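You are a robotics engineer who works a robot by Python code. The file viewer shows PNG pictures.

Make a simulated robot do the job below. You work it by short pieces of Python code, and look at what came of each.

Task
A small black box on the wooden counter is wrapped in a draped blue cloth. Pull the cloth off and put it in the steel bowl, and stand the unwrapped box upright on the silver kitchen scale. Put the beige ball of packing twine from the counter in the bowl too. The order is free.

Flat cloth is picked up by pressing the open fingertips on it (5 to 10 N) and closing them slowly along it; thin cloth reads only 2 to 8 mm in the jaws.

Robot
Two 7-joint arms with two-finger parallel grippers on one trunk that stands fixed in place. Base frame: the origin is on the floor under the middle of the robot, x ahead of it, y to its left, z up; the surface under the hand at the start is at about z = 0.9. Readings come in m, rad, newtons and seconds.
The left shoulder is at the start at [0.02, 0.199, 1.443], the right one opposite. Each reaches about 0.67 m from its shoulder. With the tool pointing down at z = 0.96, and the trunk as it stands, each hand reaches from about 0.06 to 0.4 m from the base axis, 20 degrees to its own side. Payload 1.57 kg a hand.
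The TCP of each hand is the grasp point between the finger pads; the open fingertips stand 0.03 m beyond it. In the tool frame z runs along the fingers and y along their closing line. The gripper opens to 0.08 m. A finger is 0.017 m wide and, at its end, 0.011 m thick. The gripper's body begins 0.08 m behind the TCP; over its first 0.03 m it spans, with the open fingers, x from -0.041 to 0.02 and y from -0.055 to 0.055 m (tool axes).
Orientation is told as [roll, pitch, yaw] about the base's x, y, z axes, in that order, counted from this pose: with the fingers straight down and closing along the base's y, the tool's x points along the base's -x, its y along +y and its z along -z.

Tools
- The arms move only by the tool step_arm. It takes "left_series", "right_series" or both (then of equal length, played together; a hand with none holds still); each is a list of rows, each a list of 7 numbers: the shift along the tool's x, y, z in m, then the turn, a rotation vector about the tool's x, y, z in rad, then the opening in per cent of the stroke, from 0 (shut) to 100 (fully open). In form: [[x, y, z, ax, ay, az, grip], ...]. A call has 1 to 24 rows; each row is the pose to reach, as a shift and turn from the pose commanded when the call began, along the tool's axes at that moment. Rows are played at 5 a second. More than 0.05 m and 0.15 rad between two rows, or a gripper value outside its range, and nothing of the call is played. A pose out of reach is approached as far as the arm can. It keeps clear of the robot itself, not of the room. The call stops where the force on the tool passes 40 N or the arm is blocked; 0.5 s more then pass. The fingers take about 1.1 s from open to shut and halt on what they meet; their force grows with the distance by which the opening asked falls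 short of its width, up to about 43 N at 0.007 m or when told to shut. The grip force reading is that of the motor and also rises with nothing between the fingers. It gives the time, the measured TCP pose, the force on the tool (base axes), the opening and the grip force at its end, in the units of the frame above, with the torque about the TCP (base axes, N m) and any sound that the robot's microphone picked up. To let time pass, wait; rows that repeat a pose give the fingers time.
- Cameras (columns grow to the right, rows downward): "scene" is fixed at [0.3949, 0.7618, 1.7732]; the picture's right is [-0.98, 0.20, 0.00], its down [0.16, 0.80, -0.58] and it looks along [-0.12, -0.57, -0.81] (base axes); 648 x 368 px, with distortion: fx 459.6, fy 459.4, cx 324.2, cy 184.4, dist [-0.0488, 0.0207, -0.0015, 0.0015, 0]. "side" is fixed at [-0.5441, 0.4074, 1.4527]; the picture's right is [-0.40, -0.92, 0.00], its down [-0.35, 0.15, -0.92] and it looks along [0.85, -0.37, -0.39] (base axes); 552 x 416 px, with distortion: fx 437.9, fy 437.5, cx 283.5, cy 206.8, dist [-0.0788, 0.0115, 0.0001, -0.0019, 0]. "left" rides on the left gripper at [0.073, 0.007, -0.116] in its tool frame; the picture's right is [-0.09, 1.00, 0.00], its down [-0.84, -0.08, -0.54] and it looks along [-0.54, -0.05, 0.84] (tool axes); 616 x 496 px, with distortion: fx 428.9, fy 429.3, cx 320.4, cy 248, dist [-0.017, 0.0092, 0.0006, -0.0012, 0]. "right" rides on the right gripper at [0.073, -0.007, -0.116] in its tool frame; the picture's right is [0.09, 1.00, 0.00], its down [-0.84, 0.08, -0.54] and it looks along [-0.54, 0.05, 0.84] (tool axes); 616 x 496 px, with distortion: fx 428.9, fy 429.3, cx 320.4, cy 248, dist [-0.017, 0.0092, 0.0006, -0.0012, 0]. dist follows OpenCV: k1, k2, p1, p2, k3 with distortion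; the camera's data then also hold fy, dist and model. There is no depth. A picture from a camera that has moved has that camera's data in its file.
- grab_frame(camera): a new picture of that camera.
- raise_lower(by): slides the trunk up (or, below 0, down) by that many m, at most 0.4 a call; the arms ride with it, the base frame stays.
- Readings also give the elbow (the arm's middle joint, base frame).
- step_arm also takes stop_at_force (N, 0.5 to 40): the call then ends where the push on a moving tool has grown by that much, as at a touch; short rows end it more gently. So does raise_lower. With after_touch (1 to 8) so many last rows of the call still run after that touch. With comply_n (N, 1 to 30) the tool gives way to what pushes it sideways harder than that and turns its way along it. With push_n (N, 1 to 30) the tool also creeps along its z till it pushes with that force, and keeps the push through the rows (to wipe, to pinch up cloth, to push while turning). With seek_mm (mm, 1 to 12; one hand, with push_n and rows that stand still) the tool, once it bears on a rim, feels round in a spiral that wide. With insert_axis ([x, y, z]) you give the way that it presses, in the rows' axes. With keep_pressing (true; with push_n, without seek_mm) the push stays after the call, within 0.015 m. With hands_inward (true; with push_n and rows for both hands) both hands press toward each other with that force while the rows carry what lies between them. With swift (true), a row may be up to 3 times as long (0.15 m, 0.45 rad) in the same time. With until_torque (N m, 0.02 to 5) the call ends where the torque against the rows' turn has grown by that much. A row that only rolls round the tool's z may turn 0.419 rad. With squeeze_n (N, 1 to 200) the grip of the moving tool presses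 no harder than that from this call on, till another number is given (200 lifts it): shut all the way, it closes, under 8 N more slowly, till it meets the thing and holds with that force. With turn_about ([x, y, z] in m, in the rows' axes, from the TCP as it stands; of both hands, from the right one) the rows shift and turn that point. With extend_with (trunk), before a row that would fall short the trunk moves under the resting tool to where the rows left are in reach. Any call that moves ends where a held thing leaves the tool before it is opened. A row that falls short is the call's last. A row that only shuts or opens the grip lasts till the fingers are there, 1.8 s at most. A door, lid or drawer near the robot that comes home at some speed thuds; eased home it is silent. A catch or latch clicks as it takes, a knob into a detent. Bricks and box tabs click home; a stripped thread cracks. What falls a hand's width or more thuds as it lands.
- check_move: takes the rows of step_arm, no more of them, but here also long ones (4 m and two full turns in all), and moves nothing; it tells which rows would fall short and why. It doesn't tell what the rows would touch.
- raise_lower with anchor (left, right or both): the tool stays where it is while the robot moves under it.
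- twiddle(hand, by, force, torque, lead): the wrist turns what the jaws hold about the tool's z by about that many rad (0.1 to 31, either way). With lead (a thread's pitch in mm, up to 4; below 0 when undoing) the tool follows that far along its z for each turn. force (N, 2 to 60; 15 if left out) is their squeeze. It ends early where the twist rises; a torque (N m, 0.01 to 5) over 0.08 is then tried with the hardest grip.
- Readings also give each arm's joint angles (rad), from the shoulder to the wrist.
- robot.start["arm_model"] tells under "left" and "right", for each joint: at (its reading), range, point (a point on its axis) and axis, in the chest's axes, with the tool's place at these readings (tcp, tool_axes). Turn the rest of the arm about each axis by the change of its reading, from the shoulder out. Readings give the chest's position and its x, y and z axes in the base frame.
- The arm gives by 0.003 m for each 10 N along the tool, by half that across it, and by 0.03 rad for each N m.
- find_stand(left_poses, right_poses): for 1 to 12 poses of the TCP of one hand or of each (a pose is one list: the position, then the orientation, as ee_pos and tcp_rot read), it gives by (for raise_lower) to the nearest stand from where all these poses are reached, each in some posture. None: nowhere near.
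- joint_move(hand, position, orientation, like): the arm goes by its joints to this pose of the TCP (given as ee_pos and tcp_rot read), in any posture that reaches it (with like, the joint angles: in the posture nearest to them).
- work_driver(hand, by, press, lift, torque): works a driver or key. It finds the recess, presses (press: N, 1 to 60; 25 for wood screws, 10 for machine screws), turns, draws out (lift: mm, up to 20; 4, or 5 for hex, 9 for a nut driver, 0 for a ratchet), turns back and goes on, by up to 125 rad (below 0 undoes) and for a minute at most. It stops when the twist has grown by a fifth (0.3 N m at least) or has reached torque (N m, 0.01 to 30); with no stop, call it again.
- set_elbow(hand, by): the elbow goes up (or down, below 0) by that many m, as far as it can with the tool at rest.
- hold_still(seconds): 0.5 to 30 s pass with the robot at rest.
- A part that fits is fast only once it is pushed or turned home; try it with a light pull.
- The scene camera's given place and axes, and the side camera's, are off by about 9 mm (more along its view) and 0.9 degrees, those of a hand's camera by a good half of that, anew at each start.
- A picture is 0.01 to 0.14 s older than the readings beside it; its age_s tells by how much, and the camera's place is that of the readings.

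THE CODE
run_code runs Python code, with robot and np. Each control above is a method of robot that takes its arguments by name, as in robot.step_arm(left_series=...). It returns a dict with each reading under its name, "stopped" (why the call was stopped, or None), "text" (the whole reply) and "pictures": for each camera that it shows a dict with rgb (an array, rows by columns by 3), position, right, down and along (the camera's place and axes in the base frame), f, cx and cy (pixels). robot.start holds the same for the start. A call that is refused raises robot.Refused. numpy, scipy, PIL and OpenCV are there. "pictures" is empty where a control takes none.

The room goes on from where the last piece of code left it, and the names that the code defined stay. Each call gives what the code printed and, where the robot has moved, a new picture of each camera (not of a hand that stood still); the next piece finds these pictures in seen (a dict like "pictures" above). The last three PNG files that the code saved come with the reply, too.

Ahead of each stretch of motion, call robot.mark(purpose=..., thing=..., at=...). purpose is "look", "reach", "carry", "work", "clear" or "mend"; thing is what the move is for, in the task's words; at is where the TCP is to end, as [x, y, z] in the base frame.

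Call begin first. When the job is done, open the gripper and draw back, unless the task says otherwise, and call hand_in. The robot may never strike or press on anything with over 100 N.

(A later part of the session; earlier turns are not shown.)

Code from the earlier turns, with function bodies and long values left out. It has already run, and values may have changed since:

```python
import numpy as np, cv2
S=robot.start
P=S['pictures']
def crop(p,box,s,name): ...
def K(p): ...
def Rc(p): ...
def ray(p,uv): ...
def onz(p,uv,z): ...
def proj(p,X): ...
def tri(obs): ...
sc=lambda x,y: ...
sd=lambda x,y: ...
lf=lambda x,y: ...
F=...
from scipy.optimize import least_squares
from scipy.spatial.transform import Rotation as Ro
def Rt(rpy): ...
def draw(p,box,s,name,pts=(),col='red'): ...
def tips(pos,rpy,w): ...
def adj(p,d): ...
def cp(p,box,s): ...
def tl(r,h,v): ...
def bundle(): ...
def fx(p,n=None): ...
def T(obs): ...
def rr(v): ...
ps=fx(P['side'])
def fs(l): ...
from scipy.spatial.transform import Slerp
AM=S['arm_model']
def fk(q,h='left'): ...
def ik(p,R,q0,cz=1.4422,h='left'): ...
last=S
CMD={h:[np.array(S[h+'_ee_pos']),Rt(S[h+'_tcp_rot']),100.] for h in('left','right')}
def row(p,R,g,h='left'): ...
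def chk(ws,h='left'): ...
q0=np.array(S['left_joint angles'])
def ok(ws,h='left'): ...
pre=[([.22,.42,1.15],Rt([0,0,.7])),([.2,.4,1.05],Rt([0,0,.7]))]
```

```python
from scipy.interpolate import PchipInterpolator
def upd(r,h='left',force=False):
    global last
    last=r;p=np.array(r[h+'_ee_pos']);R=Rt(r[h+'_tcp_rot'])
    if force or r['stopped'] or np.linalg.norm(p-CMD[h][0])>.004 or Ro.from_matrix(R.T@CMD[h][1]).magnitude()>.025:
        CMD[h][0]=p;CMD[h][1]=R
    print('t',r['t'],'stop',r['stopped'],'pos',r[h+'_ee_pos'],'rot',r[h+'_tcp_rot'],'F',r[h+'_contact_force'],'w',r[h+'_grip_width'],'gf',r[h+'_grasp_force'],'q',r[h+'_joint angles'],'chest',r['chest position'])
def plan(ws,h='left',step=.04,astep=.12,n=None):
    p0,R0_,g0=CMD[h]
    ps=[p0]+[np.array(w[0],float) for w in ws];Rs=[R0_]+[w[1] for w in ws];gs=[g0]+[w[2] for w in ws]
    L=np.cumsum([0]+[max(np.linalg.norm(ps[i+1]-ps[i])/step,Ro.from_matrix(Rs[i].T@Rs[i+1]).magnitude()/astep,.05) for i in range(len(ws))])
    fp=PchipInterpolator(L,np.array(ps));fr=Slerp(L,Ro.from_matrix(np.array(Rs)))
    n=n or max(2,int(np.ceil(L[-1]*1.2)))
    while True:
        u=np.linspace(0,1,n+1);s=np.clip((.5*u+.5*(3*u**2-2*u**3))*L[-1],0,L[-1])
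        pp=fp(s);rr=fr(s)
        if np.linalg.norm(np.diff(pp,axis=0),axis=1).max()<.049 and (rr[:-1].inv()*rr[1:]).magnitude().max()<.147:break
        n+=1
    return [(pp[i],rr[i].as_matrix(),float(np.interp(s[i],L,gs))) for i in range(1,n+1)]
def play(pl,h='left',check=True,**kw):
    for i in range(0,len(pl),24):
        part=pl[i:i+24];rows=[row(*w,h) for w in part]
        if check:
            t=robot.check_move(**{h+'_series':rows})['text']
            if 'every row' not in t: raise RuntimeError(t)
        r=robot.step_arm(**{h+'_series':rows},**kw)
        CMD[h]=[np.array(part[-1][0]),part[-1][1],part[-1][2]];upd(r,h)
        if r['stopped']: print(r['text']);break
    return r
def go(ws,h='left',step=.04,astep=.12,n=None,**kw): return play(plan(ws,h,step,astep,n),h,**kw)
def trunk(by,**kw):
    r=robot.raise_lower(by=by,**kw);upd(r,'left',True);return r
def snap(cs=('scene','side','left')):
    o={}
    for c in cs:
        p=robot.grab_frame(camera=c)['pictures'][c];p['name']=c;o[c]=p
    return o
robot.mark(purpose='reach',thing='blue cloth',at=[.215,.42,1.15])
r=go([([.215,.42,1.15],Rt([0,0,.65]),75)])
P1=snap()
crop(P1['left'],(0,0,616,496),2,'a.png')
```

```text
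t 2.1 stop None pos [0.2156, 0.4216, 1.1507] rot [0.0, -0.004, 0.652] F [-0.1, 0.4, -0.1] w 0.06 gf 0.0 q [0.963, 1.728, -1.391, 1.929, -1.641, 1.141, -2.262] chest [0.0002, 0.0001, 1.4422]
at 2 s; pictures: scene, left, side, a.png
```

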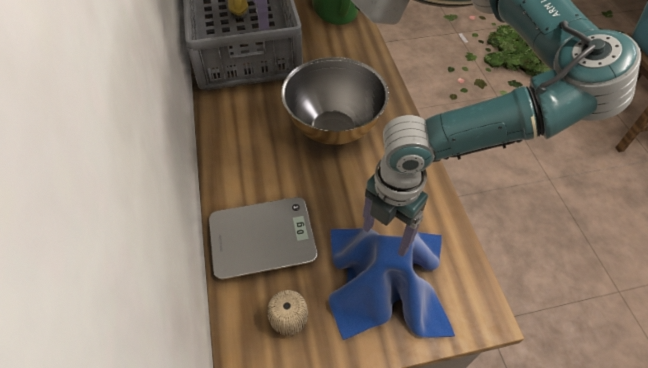

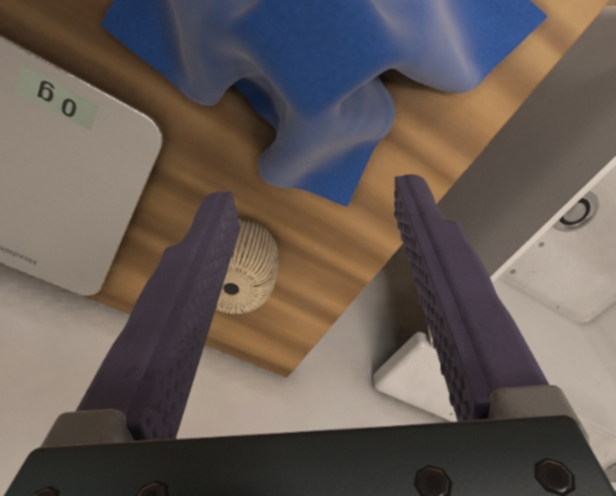

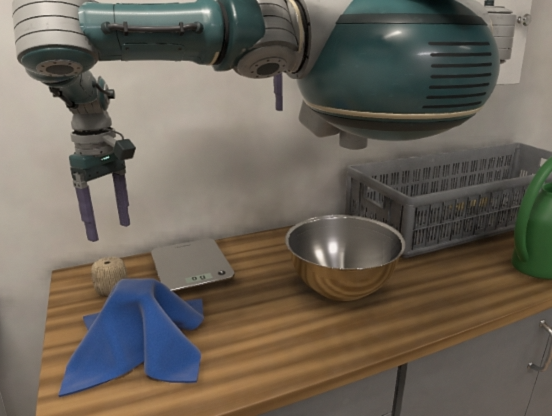

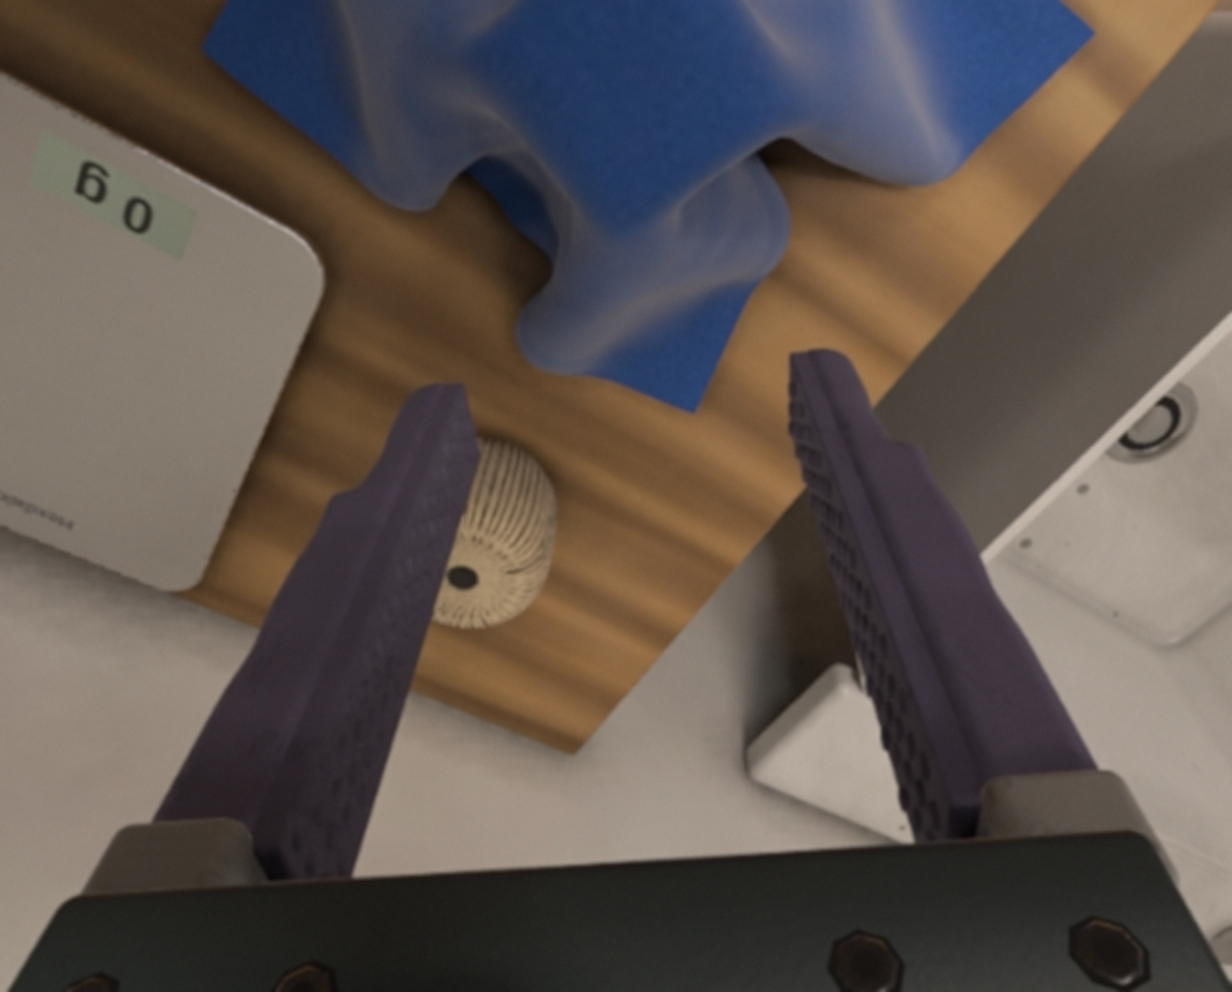

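```python
l1=cp(P1['left'],(0,0),2)
print('twine',T(F['twine top']+[l1(462,578)]),T([F['twine top'][2],l1(462,578)]))
print('D',T(F['clothD']+[l1(695,412)]));print('A',T(F['clothA']+[l1(201,47)]));print('C',T(F['clothC']+[l1(1096,33)]))
print('corner',T(F['corner']+[l1(576,754)]))
print('ear D1',T([sc(555,520),lf(850,78),l1(535,365)]))
print('ear D2',T([sc(800,600),l1(788,230)]))
for uv in [(615,240),(470,55),(800,105),(690,190),(540,160)]: print(uv,onz(fx(P1['left']),l1(*uv)[1],1.018).round(4))
c0=np.array([.18,.39]);pts=[]
for r_,z in [(.04,1.018),(.055,1.0),(.07,.985),(.085,.97),(.1,.955)]:
    pts.append([*(c0+r_*np.array([np.cos(.6),np.sin(.6)])),z])
print(np.round(pts,3))
draw(fx(P1['scene']),(315,215,465,345),8,'a.png',pts)
draw(fx(P1['left']),(160,0,480,220),4,'b.png',pts)
draw(fx(P1['side']),(50,260,220,400),7,'c.png',pts)
```

```text
twine (array([0.3914, 0.4381, 0.971 ]), [0.0004, 0.0007, 0.0013, 0.0022]) (array([0.3914, 0.4384, 0.9716]), [0.0017, 0.0017])
D (array([0.2963, 0.501 , 0.906 ]), [0.0005, 0.0009, 0.001, 0.0019])
A (array([0.2675, 0.2581, 0.9051]), [0.0009, 0.0006, 0.0013])
C (array([0.0849, 0.54  , 0.9044]), [0.0015, 0.0013, 0.002])
corner (array([0.5439, 0.5763, 0.8969]), [0.0012, 0.0007, 0.0019])
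ear D1 (array([0.3084, 0.4238, 0.9219]), [0.0003, 0.0015, 0.0017])
ear D2 (array([0.2024, 0.4856, 0.9182]), [0.002, 0.002])
(615, 240) [0.2176 0.4148 1.018 ]
(470, 55) [0.1963 0.3581 1.018 ]
(800, 105) [0.1604 0.4381 1.018 ]
(690, 190) [0.1944 0.4254 1.018 ]
(540, 160) [0.2096 0.3859 1.018 ]
[[0.213 0.413 1.018]
 [0.225 0.421 1.   ]
 [0.238 0.43  0.985]
 [0.25  0.438 0.97 ]
 [0.263 0.446 0.955]]
at 2 s; pictures: a.png, b.png, c.png
```

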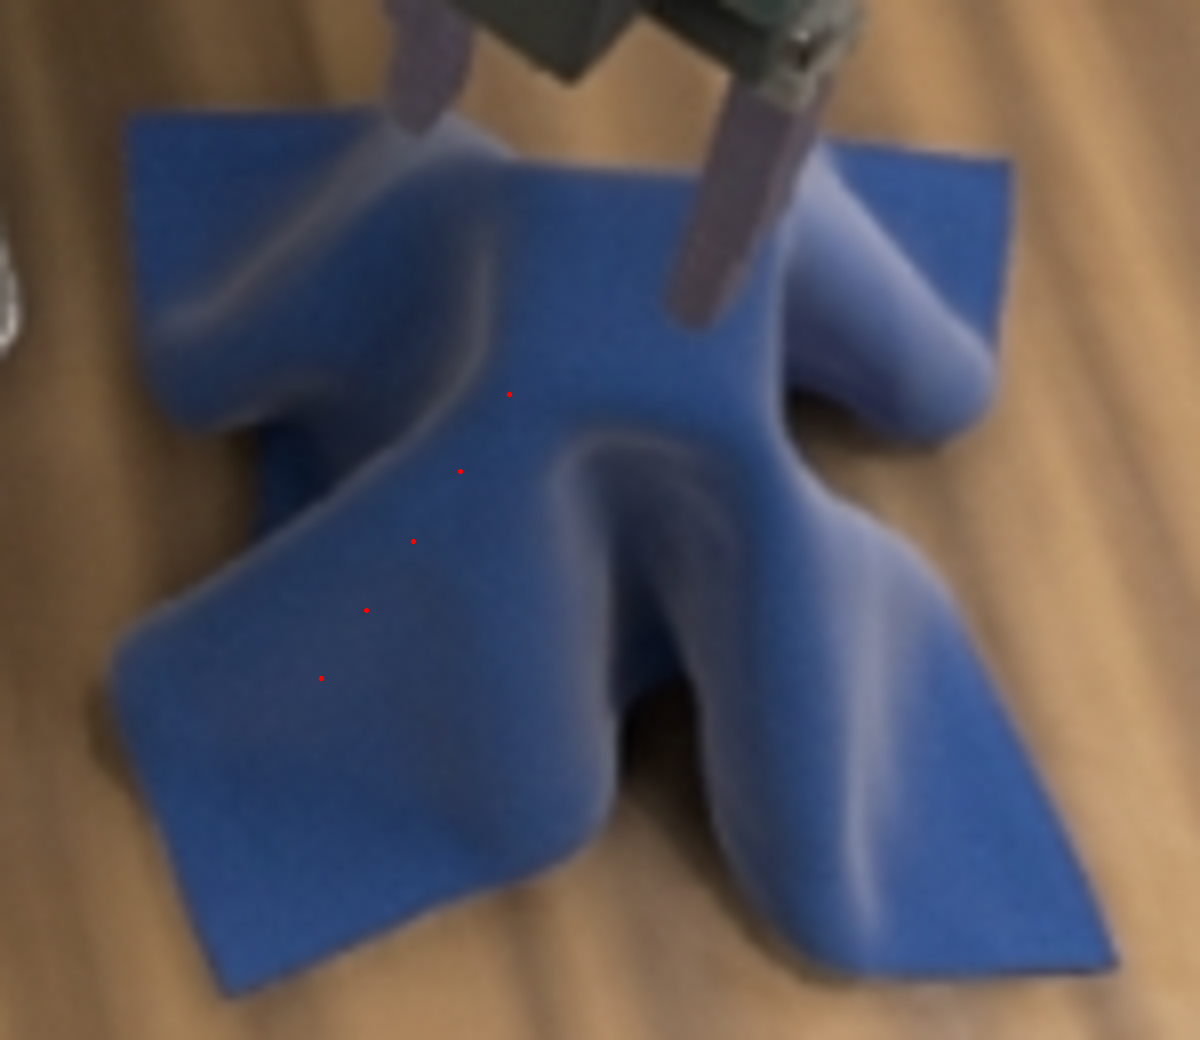

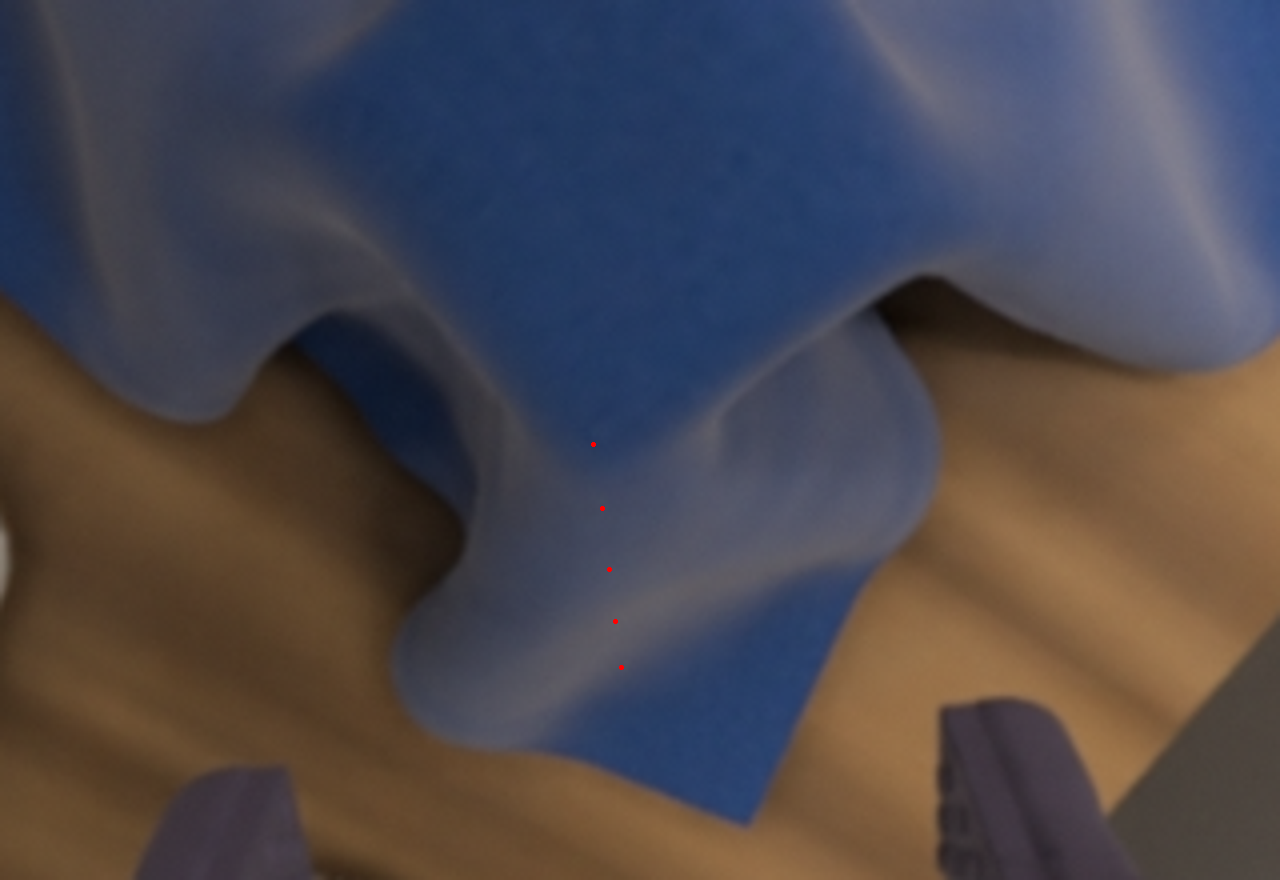

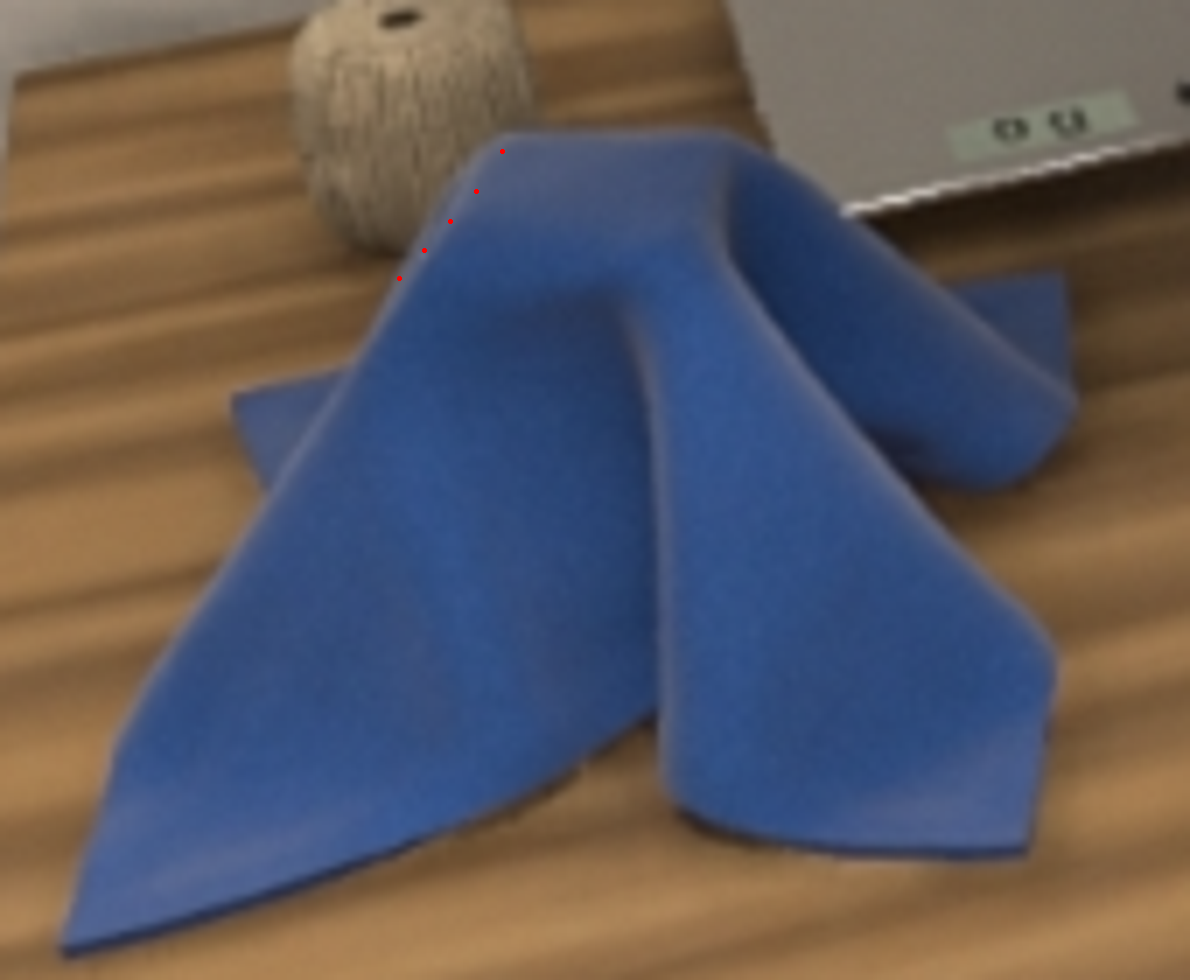

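```python
G=np.array([.231,.429,.997]);RG=Rt([0,0,.78])
robot.mark(purpose='reach',thing='blue cloth',at=list(G))
r=go([(G+[0,0,.07],RG,100),(G,RG,100)],step=.022)
P2=snap()
crop(P2['scene'],(315,215,465,345),7,'a.png')
```

```text
t 4.5 stop None pos [0.2315, 0.4285, 0.9977] rot [0.0, 0.002, 0.775] F [-0.2, -0.6, -0.5] w 0.0799 gf 0.2 q [0.71, 1.278, -1.541, 1.358, -1.663, 0.744, -2.25] chest [0.0002, 0.0001, 1.4422]
at 4 s; pictures: scene, left, side, a.png
```

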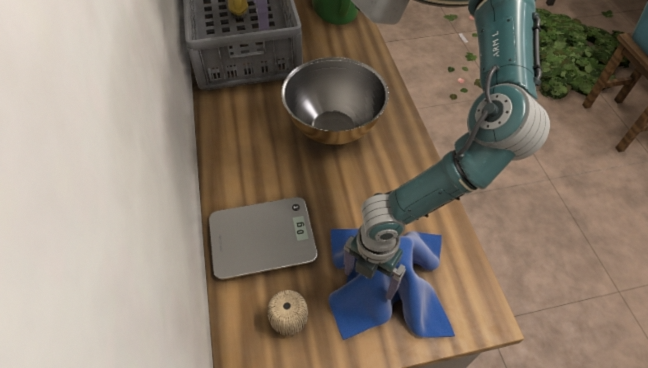

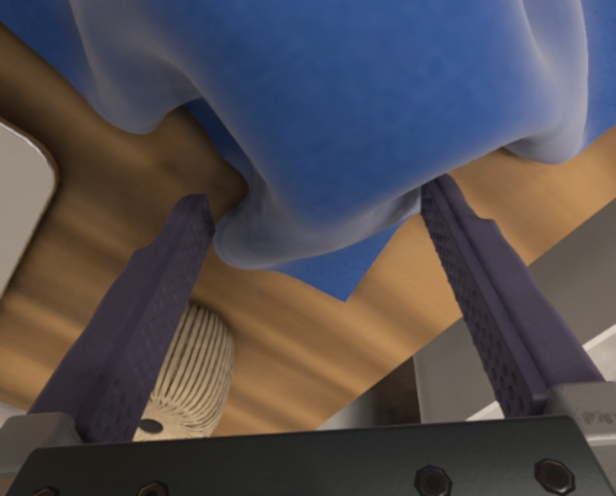

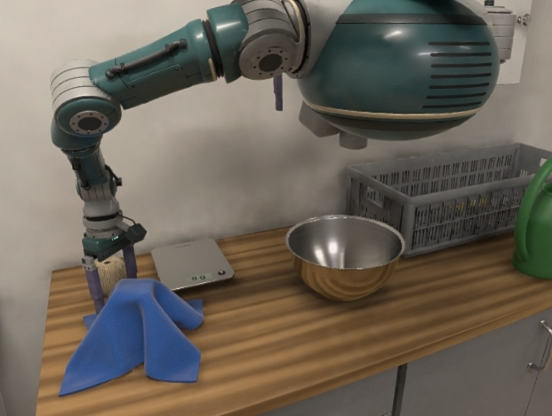

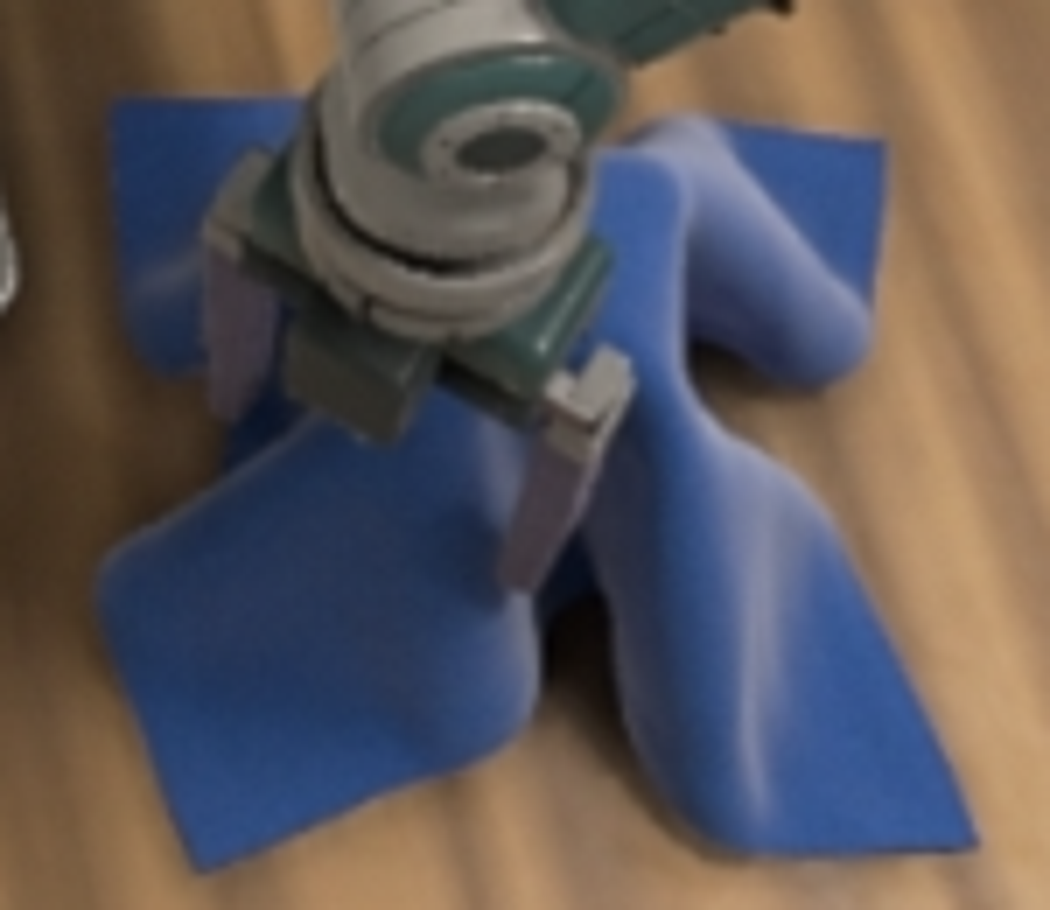

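```python
robot.mark(purpose='reach',thing='blue cloth',at=list(G))
r=play([(G-[0,0,.003*(i+1)/7],RG,g) for i,g in enumerate([85,70,55,40,25,10,0])]+[(G-[0,0,.003],RG,0)])
P3=snap()
crop(P3['scene'],(315,215,465,345),7,'a.png')
```

```text
t 8.0 stop None pos [0.2316, 0.4291, 0.9935] rot [0.0, 0.002, 0.775] F [-0.8, 0.3, 0.0] w 0.0049 gf 34.7 q [0.703, 1.265, -1.539, 1.333, -1.653, 0.738, -2.267] chest [0.0002, 0.0001, 1.4422]
at 8 s; pictures: scene, left, side, a.png
```

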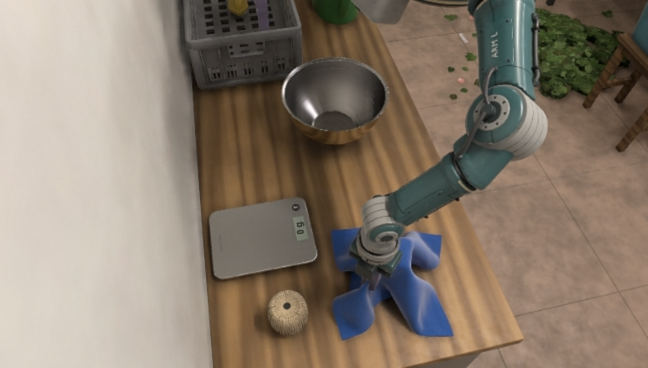

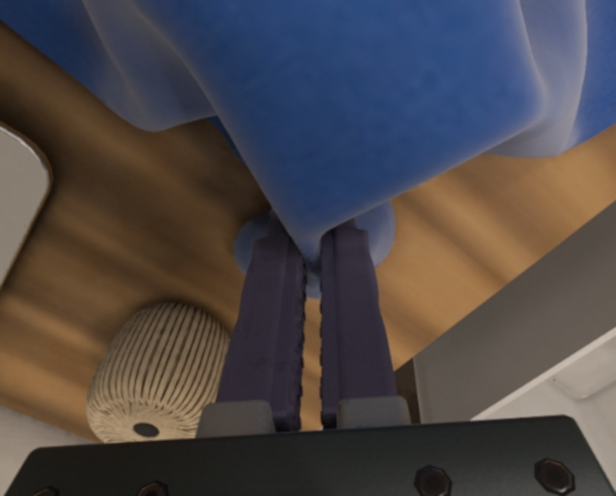

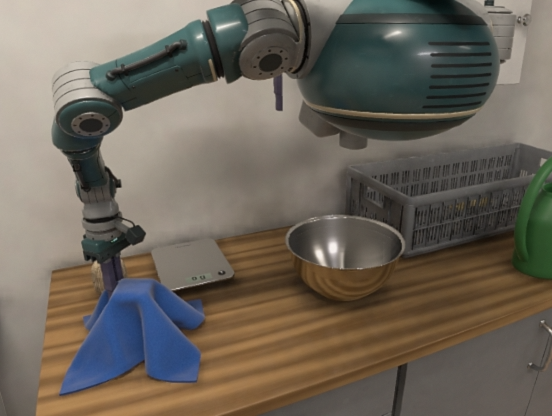

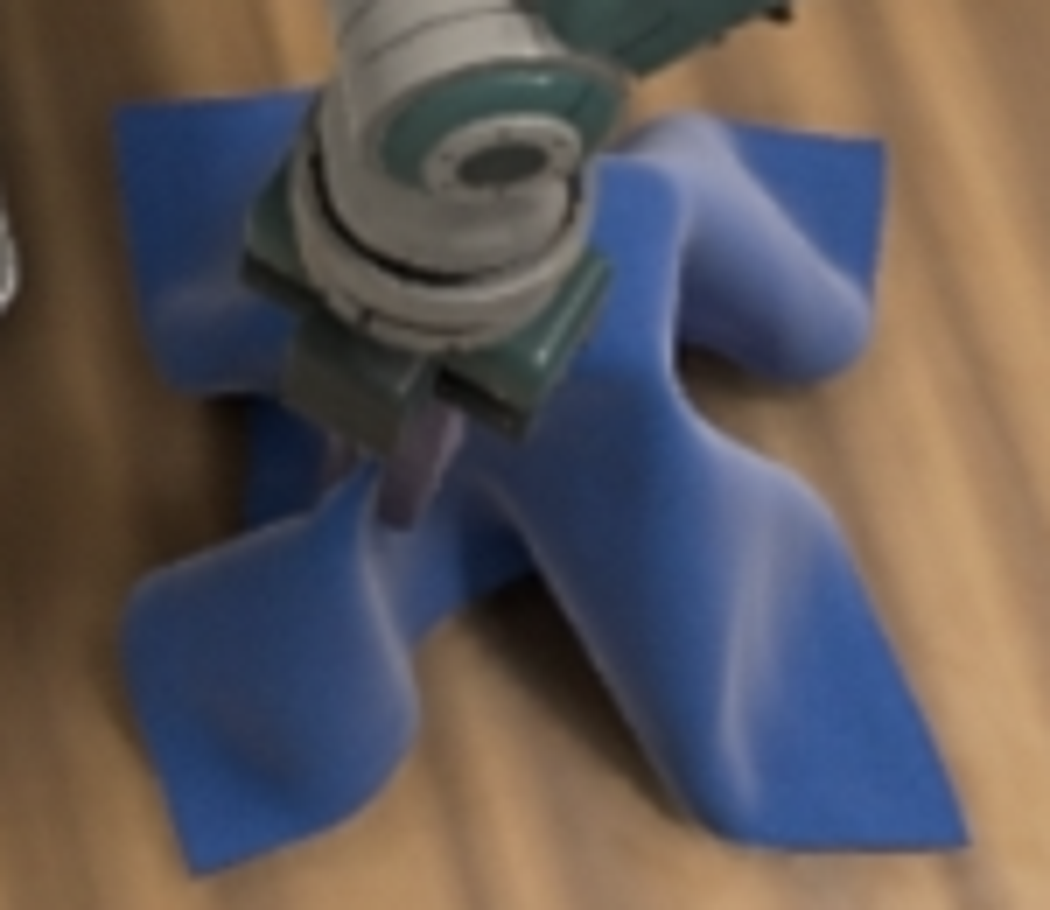

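```python
robot.mark(purpose='work',thing='blue cloth',at=[.203,.405,1.12])
r=go([([.228,.426,1.055],RG,0),([.203,.405,1.12],RG,0)],step=.016)
P4=snap()
crop(P4['side'],(40,170,240,400),4,'a.png')
```

```text
t 10.5 stop None pos [0.2037, 0.4056, 1.12] rot [0.002, -0.001, 0.777] F [-0.4, 0.2, -0.7] w 0.0049 gf 34.4 q [0.838, 1.698, -1.405, 1.965, -1.721, 1.021, -2.047] chest [0.0002, 0.0001, 1.4421]
at 11 s; pictures: scene, left, side, a.png
```

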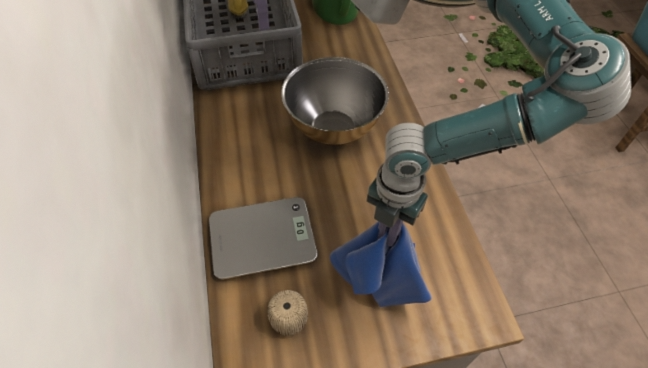

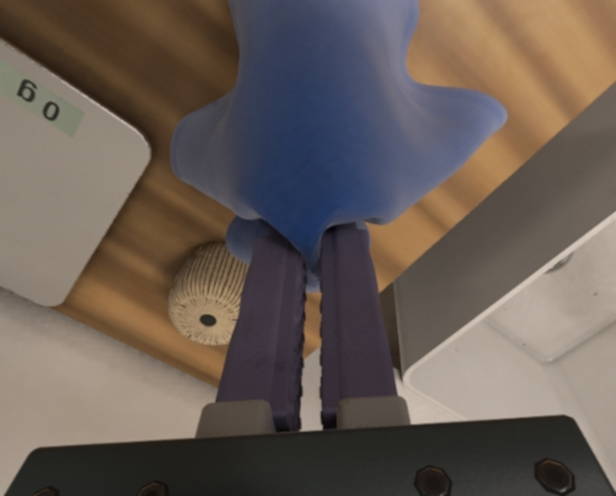

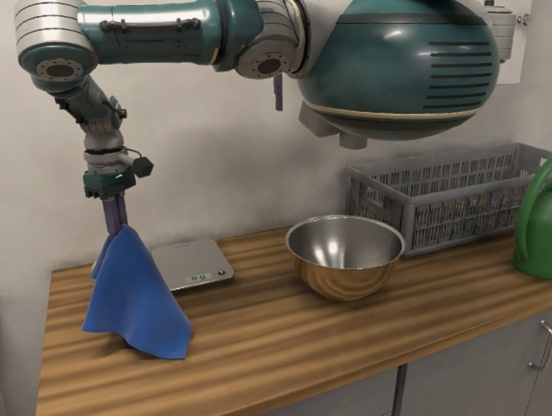

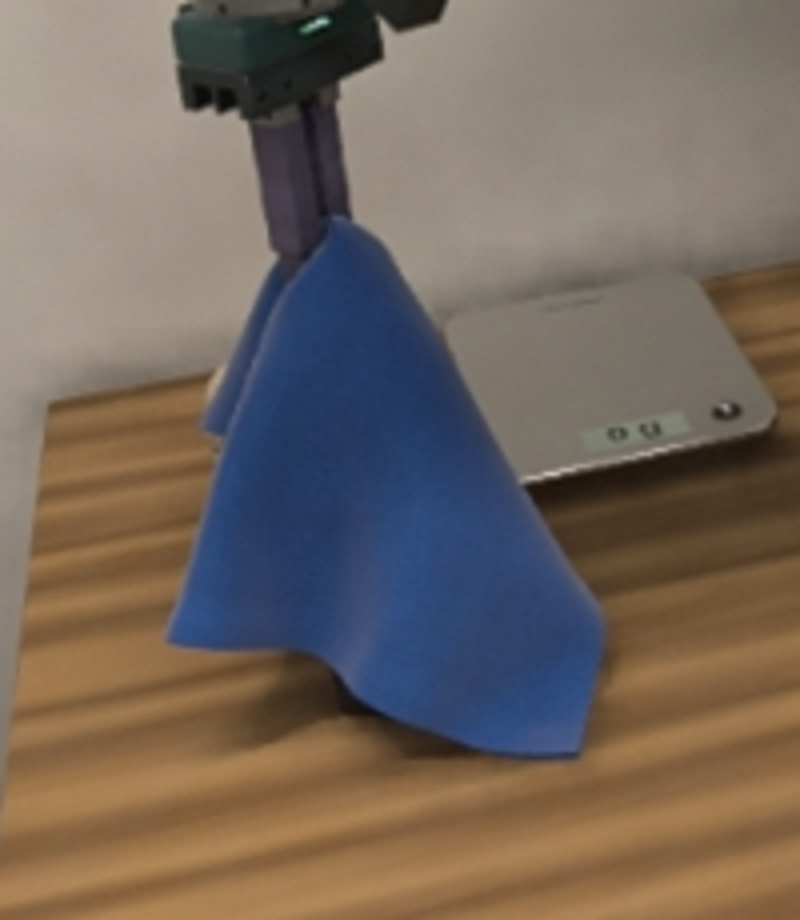

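```python
robot.mark(purpose='work',thing='blue cloth',at=[.203,.405,1.41])
r=trunk(.29)
P5=snap()
crop(P5['side'],(20,0,300,400),2.6,'a.png')
crop(P5['scene'],(315,115,515,345),4,'b.png')
```

```text
t 14.8 stop None pos [0.2035, 0.4056, 1.41] rot [0.001, -0.001, 0.777] F [0.0, -1.1, -1.0] w 0.0049 gf 34.8 q [0.894, 1.702, -1.45, 1.97, -1.721, 1.031, -2.049] chest [0.0003, 0.0005, 1.7311]
at 15 s; pictures: scene, right, left, side, a.png, b.png
```

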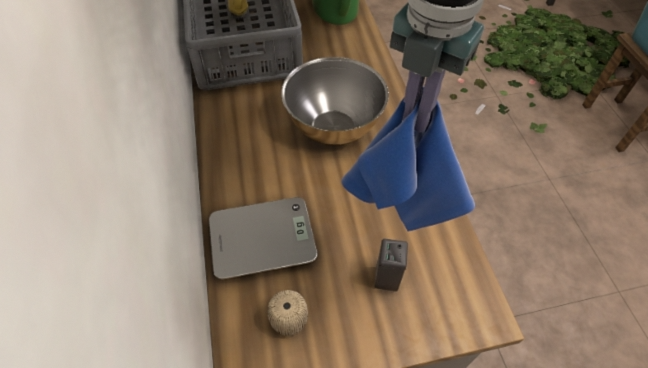

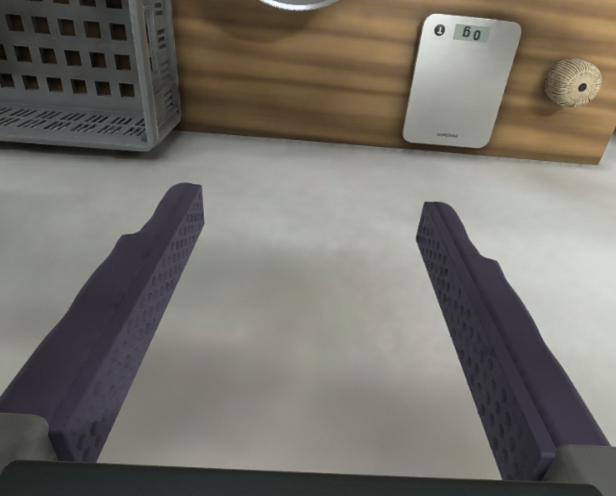

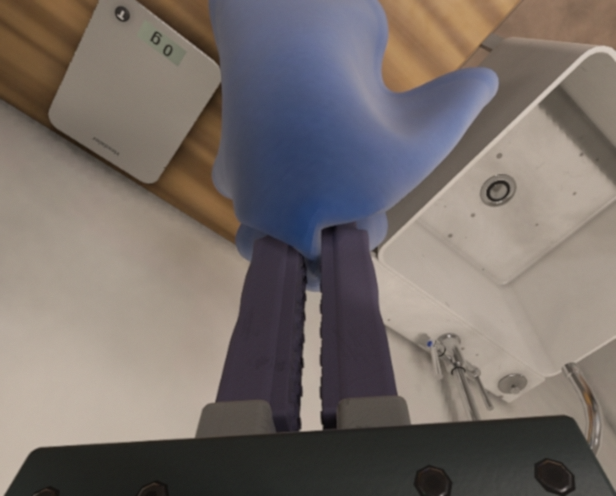

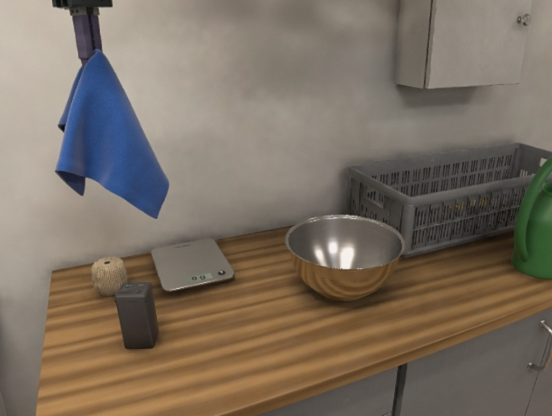

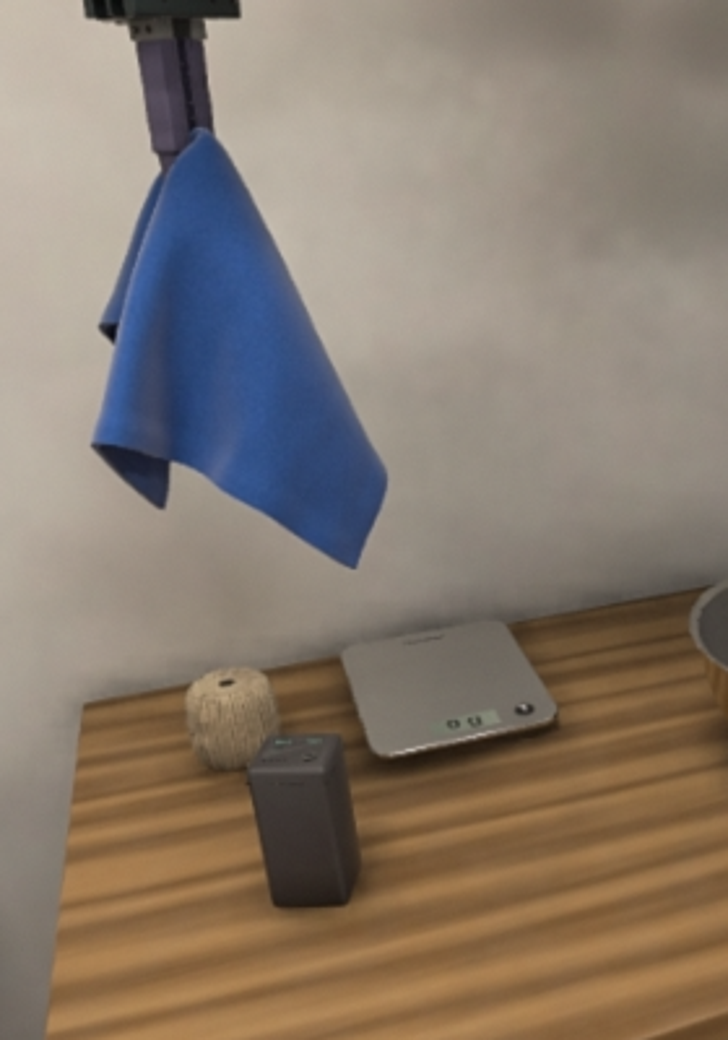

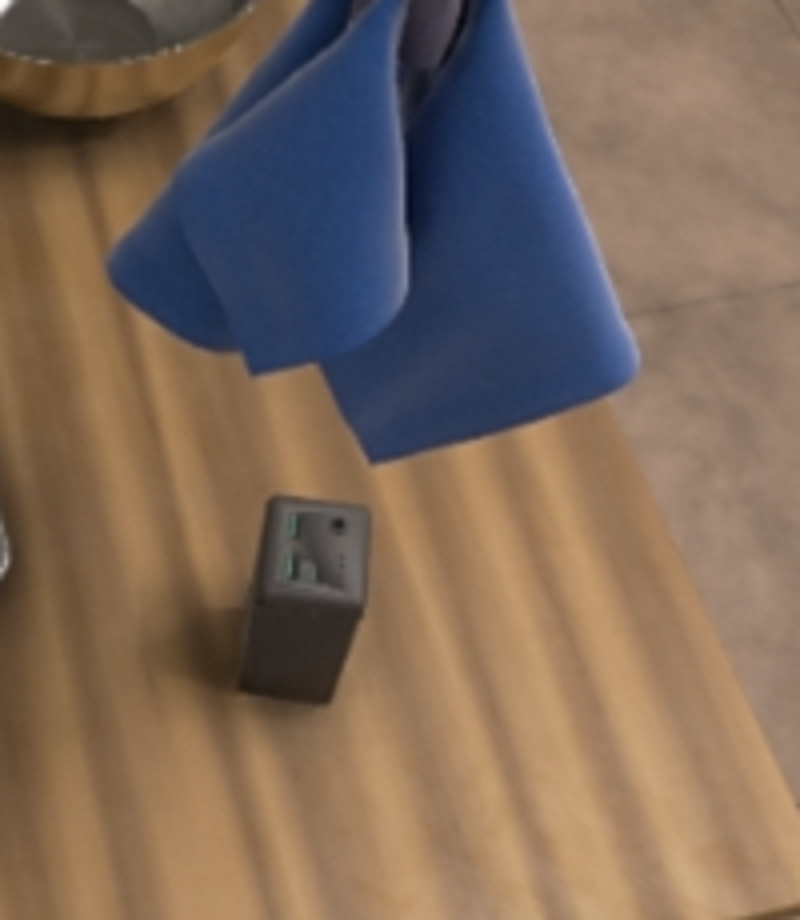

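```python
a=cp(P5['side'],(20,0),2.6);b=cp(P5['scene'],(315,115),4)
tcp=np.array(last['left_ee_pos'])
for n,o in dict(C=[a(163,508),b(372,463)],earC=[a(93,443),b(625,380)],D=[a(112,342),b(252,376)]).items():
    X,e=T(o);print(n,X,e,(X-tcp).round(3))
for uv in [(355,568),(388,480)]:
    o,d=ray(fx(P5['side']),a(*uv)[1]);print([(o+d*(x-o[0])/d[0]-tcp).round(3) for x in(.12,.16,.2)])
print([(onz(fx(P5['scene']),b(108,270)[1],z)-tcp).round(3) for z in (1.2,1.24)])
crop(P5['scene'],(365,228,425,298),14,'a.png');crop(P5['side'],(105,272,170,357),12,'b.png')
```

```text
C [0.1986 0.4505 1.2001] [0.0007, 0.0007] [-0.005  0.045 -0.21 ]
earC [0.127  0.4745 1.2679] [0.0005, 0.0005] [-0.076  0.069 -0.142]
D [0.2584 0.465  1.2968] [0.001, 0.001] [ 0.055  0.059 -0.113]
[array([-0.083, -0.062, -0.238]), array([-0.043, -0.065, -0.255]), array([-0.004, -0.069, -0.272])]
[array([-0.083, -0.087, -0.184]), array([-0.043, -0.092, -0.198]), array([-0.004, -0.097, -0.212])]
[array([ 0.07 , -0.061, -0.21 ]), array([ 0.078, -0.032, -0.17 ])]
at 15 s; pictures: a.png, b.png
```

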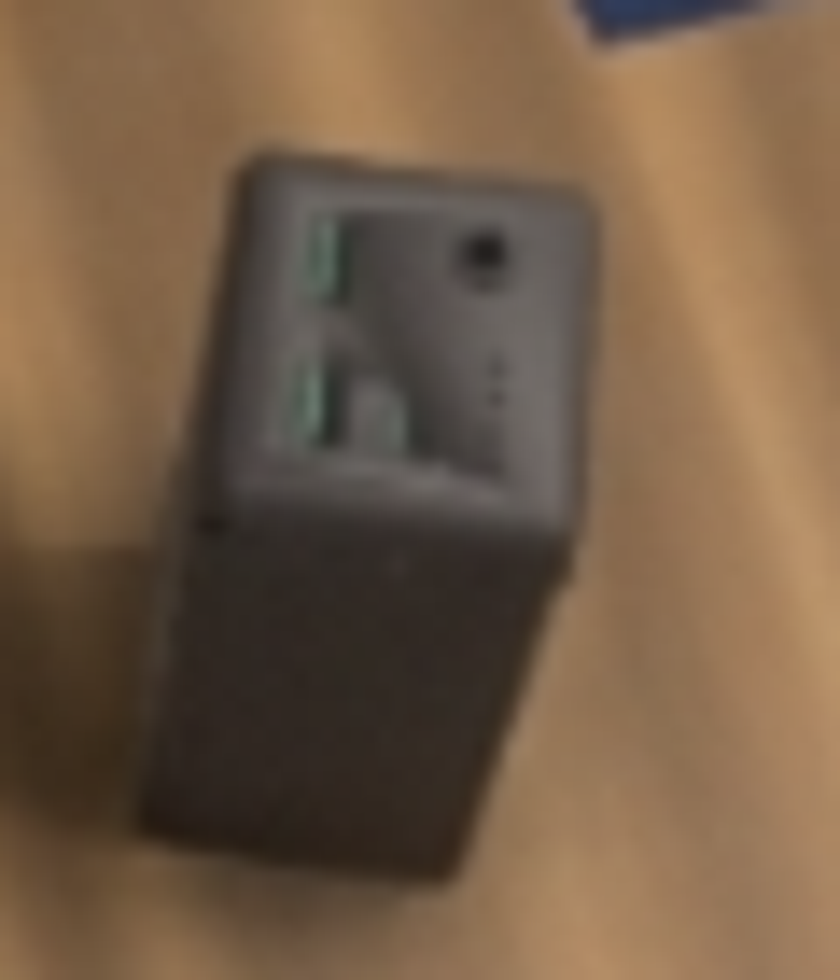

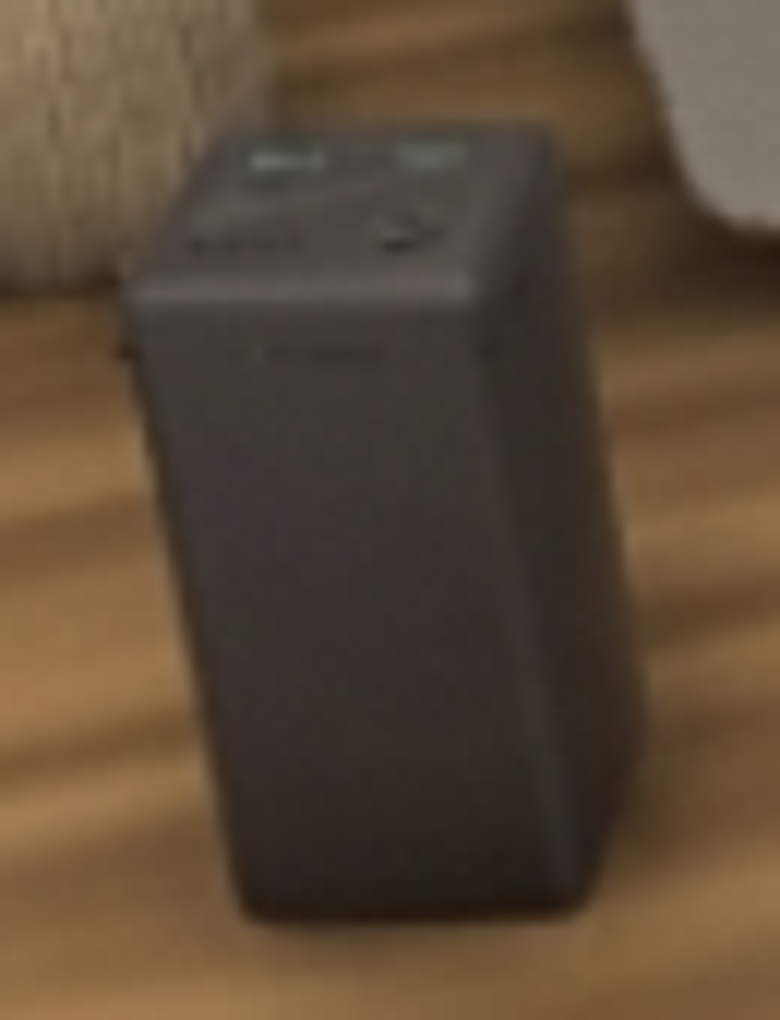

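```python
a=cp(P5['scene'],(365,228),14);b=cp(P5['side'],(105,272),12)
BT=[T(o) for o in [[a(240,150),b(556,125)],[a(602,192),b(487,292)],[a(578,548),b(122,292)],[a(205,505),b(218,128)]]]
print(BT,T([a(455,888),b(240,922)]),T([a(485,255),b(405,232)]))
print(onz(fx(P5['scene']),a(135,835)[1],.9),onz(fx(P5['scene']),a(457,888)[1],.9))
RB=Rt([0,0,.2]);Bp=np.array([.212,-.042,1.317])
robot.mark(purpose='carry',thing='blue cloth',at=[.205,-.044,1.0])
r=go([([.235,.2,1.335],Rt([0,0,.5]),0),(Bp,RB,0)],step=.03)
P6=snap()
```

```text
[(array([0.1913, 0.3614, 1.0167]), [0.0002, 0.0002]), (array([0.1453, 0.3779, 1.0183]), [0.0006, 0.0006]), (array([0.1652, 0.428 , 1.0187]), [0.0008, 0.0008]), (array([0.2108, 0.411 , 1.0163]), [0.0005, 0.0005])] (array([0.1649, 0.4276, 0.9029]), [0.0002, 0.0002]) (array([0.1643, 0.3862, 1.0202]), [0.0007, 0.0007])
[0.20788211 0.40839431 0.9       ] [0.16390004 0.42631667 0.9       ]
t 19.0 stop None pos [0.2123, -0.0422, 1.3179] rot [0.001, -0.007, 0.204] F [-0.1, -0.5, -0.4] w 0.0048 gf 34.4 q [0.833, 0.012, -1.667, 1.518, -2.313, 1.457, -1.351] chest [0.0009, 0.0002, 1.7325]
at 19 s; pictures: scene, left, side
```

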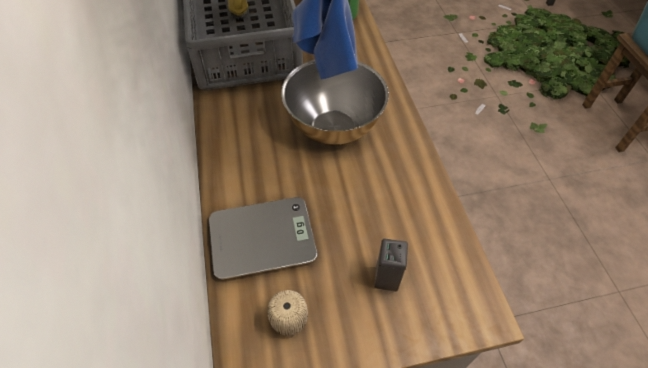

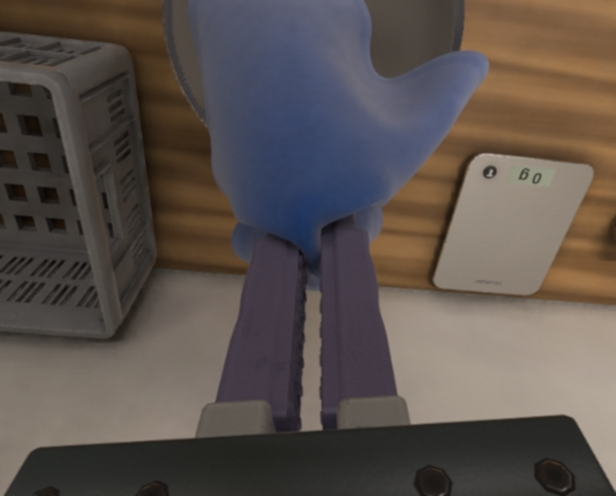

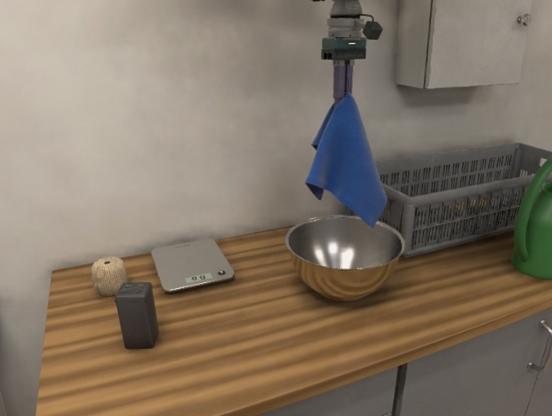

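```python
r=trunk(-.23)
P7=snap()
crop(P7['scene'],(250,0,430,170),5,'a.png');crop(P7['side'],(270,150,420,315),5,'b.png')
```

```text
t 26.1 stop None pos [0.2122, -0.0414, 1.088] rot [-0.001, -0.005, 0.206] F [0.6, 0.8, -0.7] w 0.0048 gf 34.6 q [0.838, 0.014, -1.669, 1.52, -2.307, 1.454, -1.349] chest [0.0002, -0.0004, 1.5032]
at 26 s; pictures: scene, right, left, side, a.png, b.png
```

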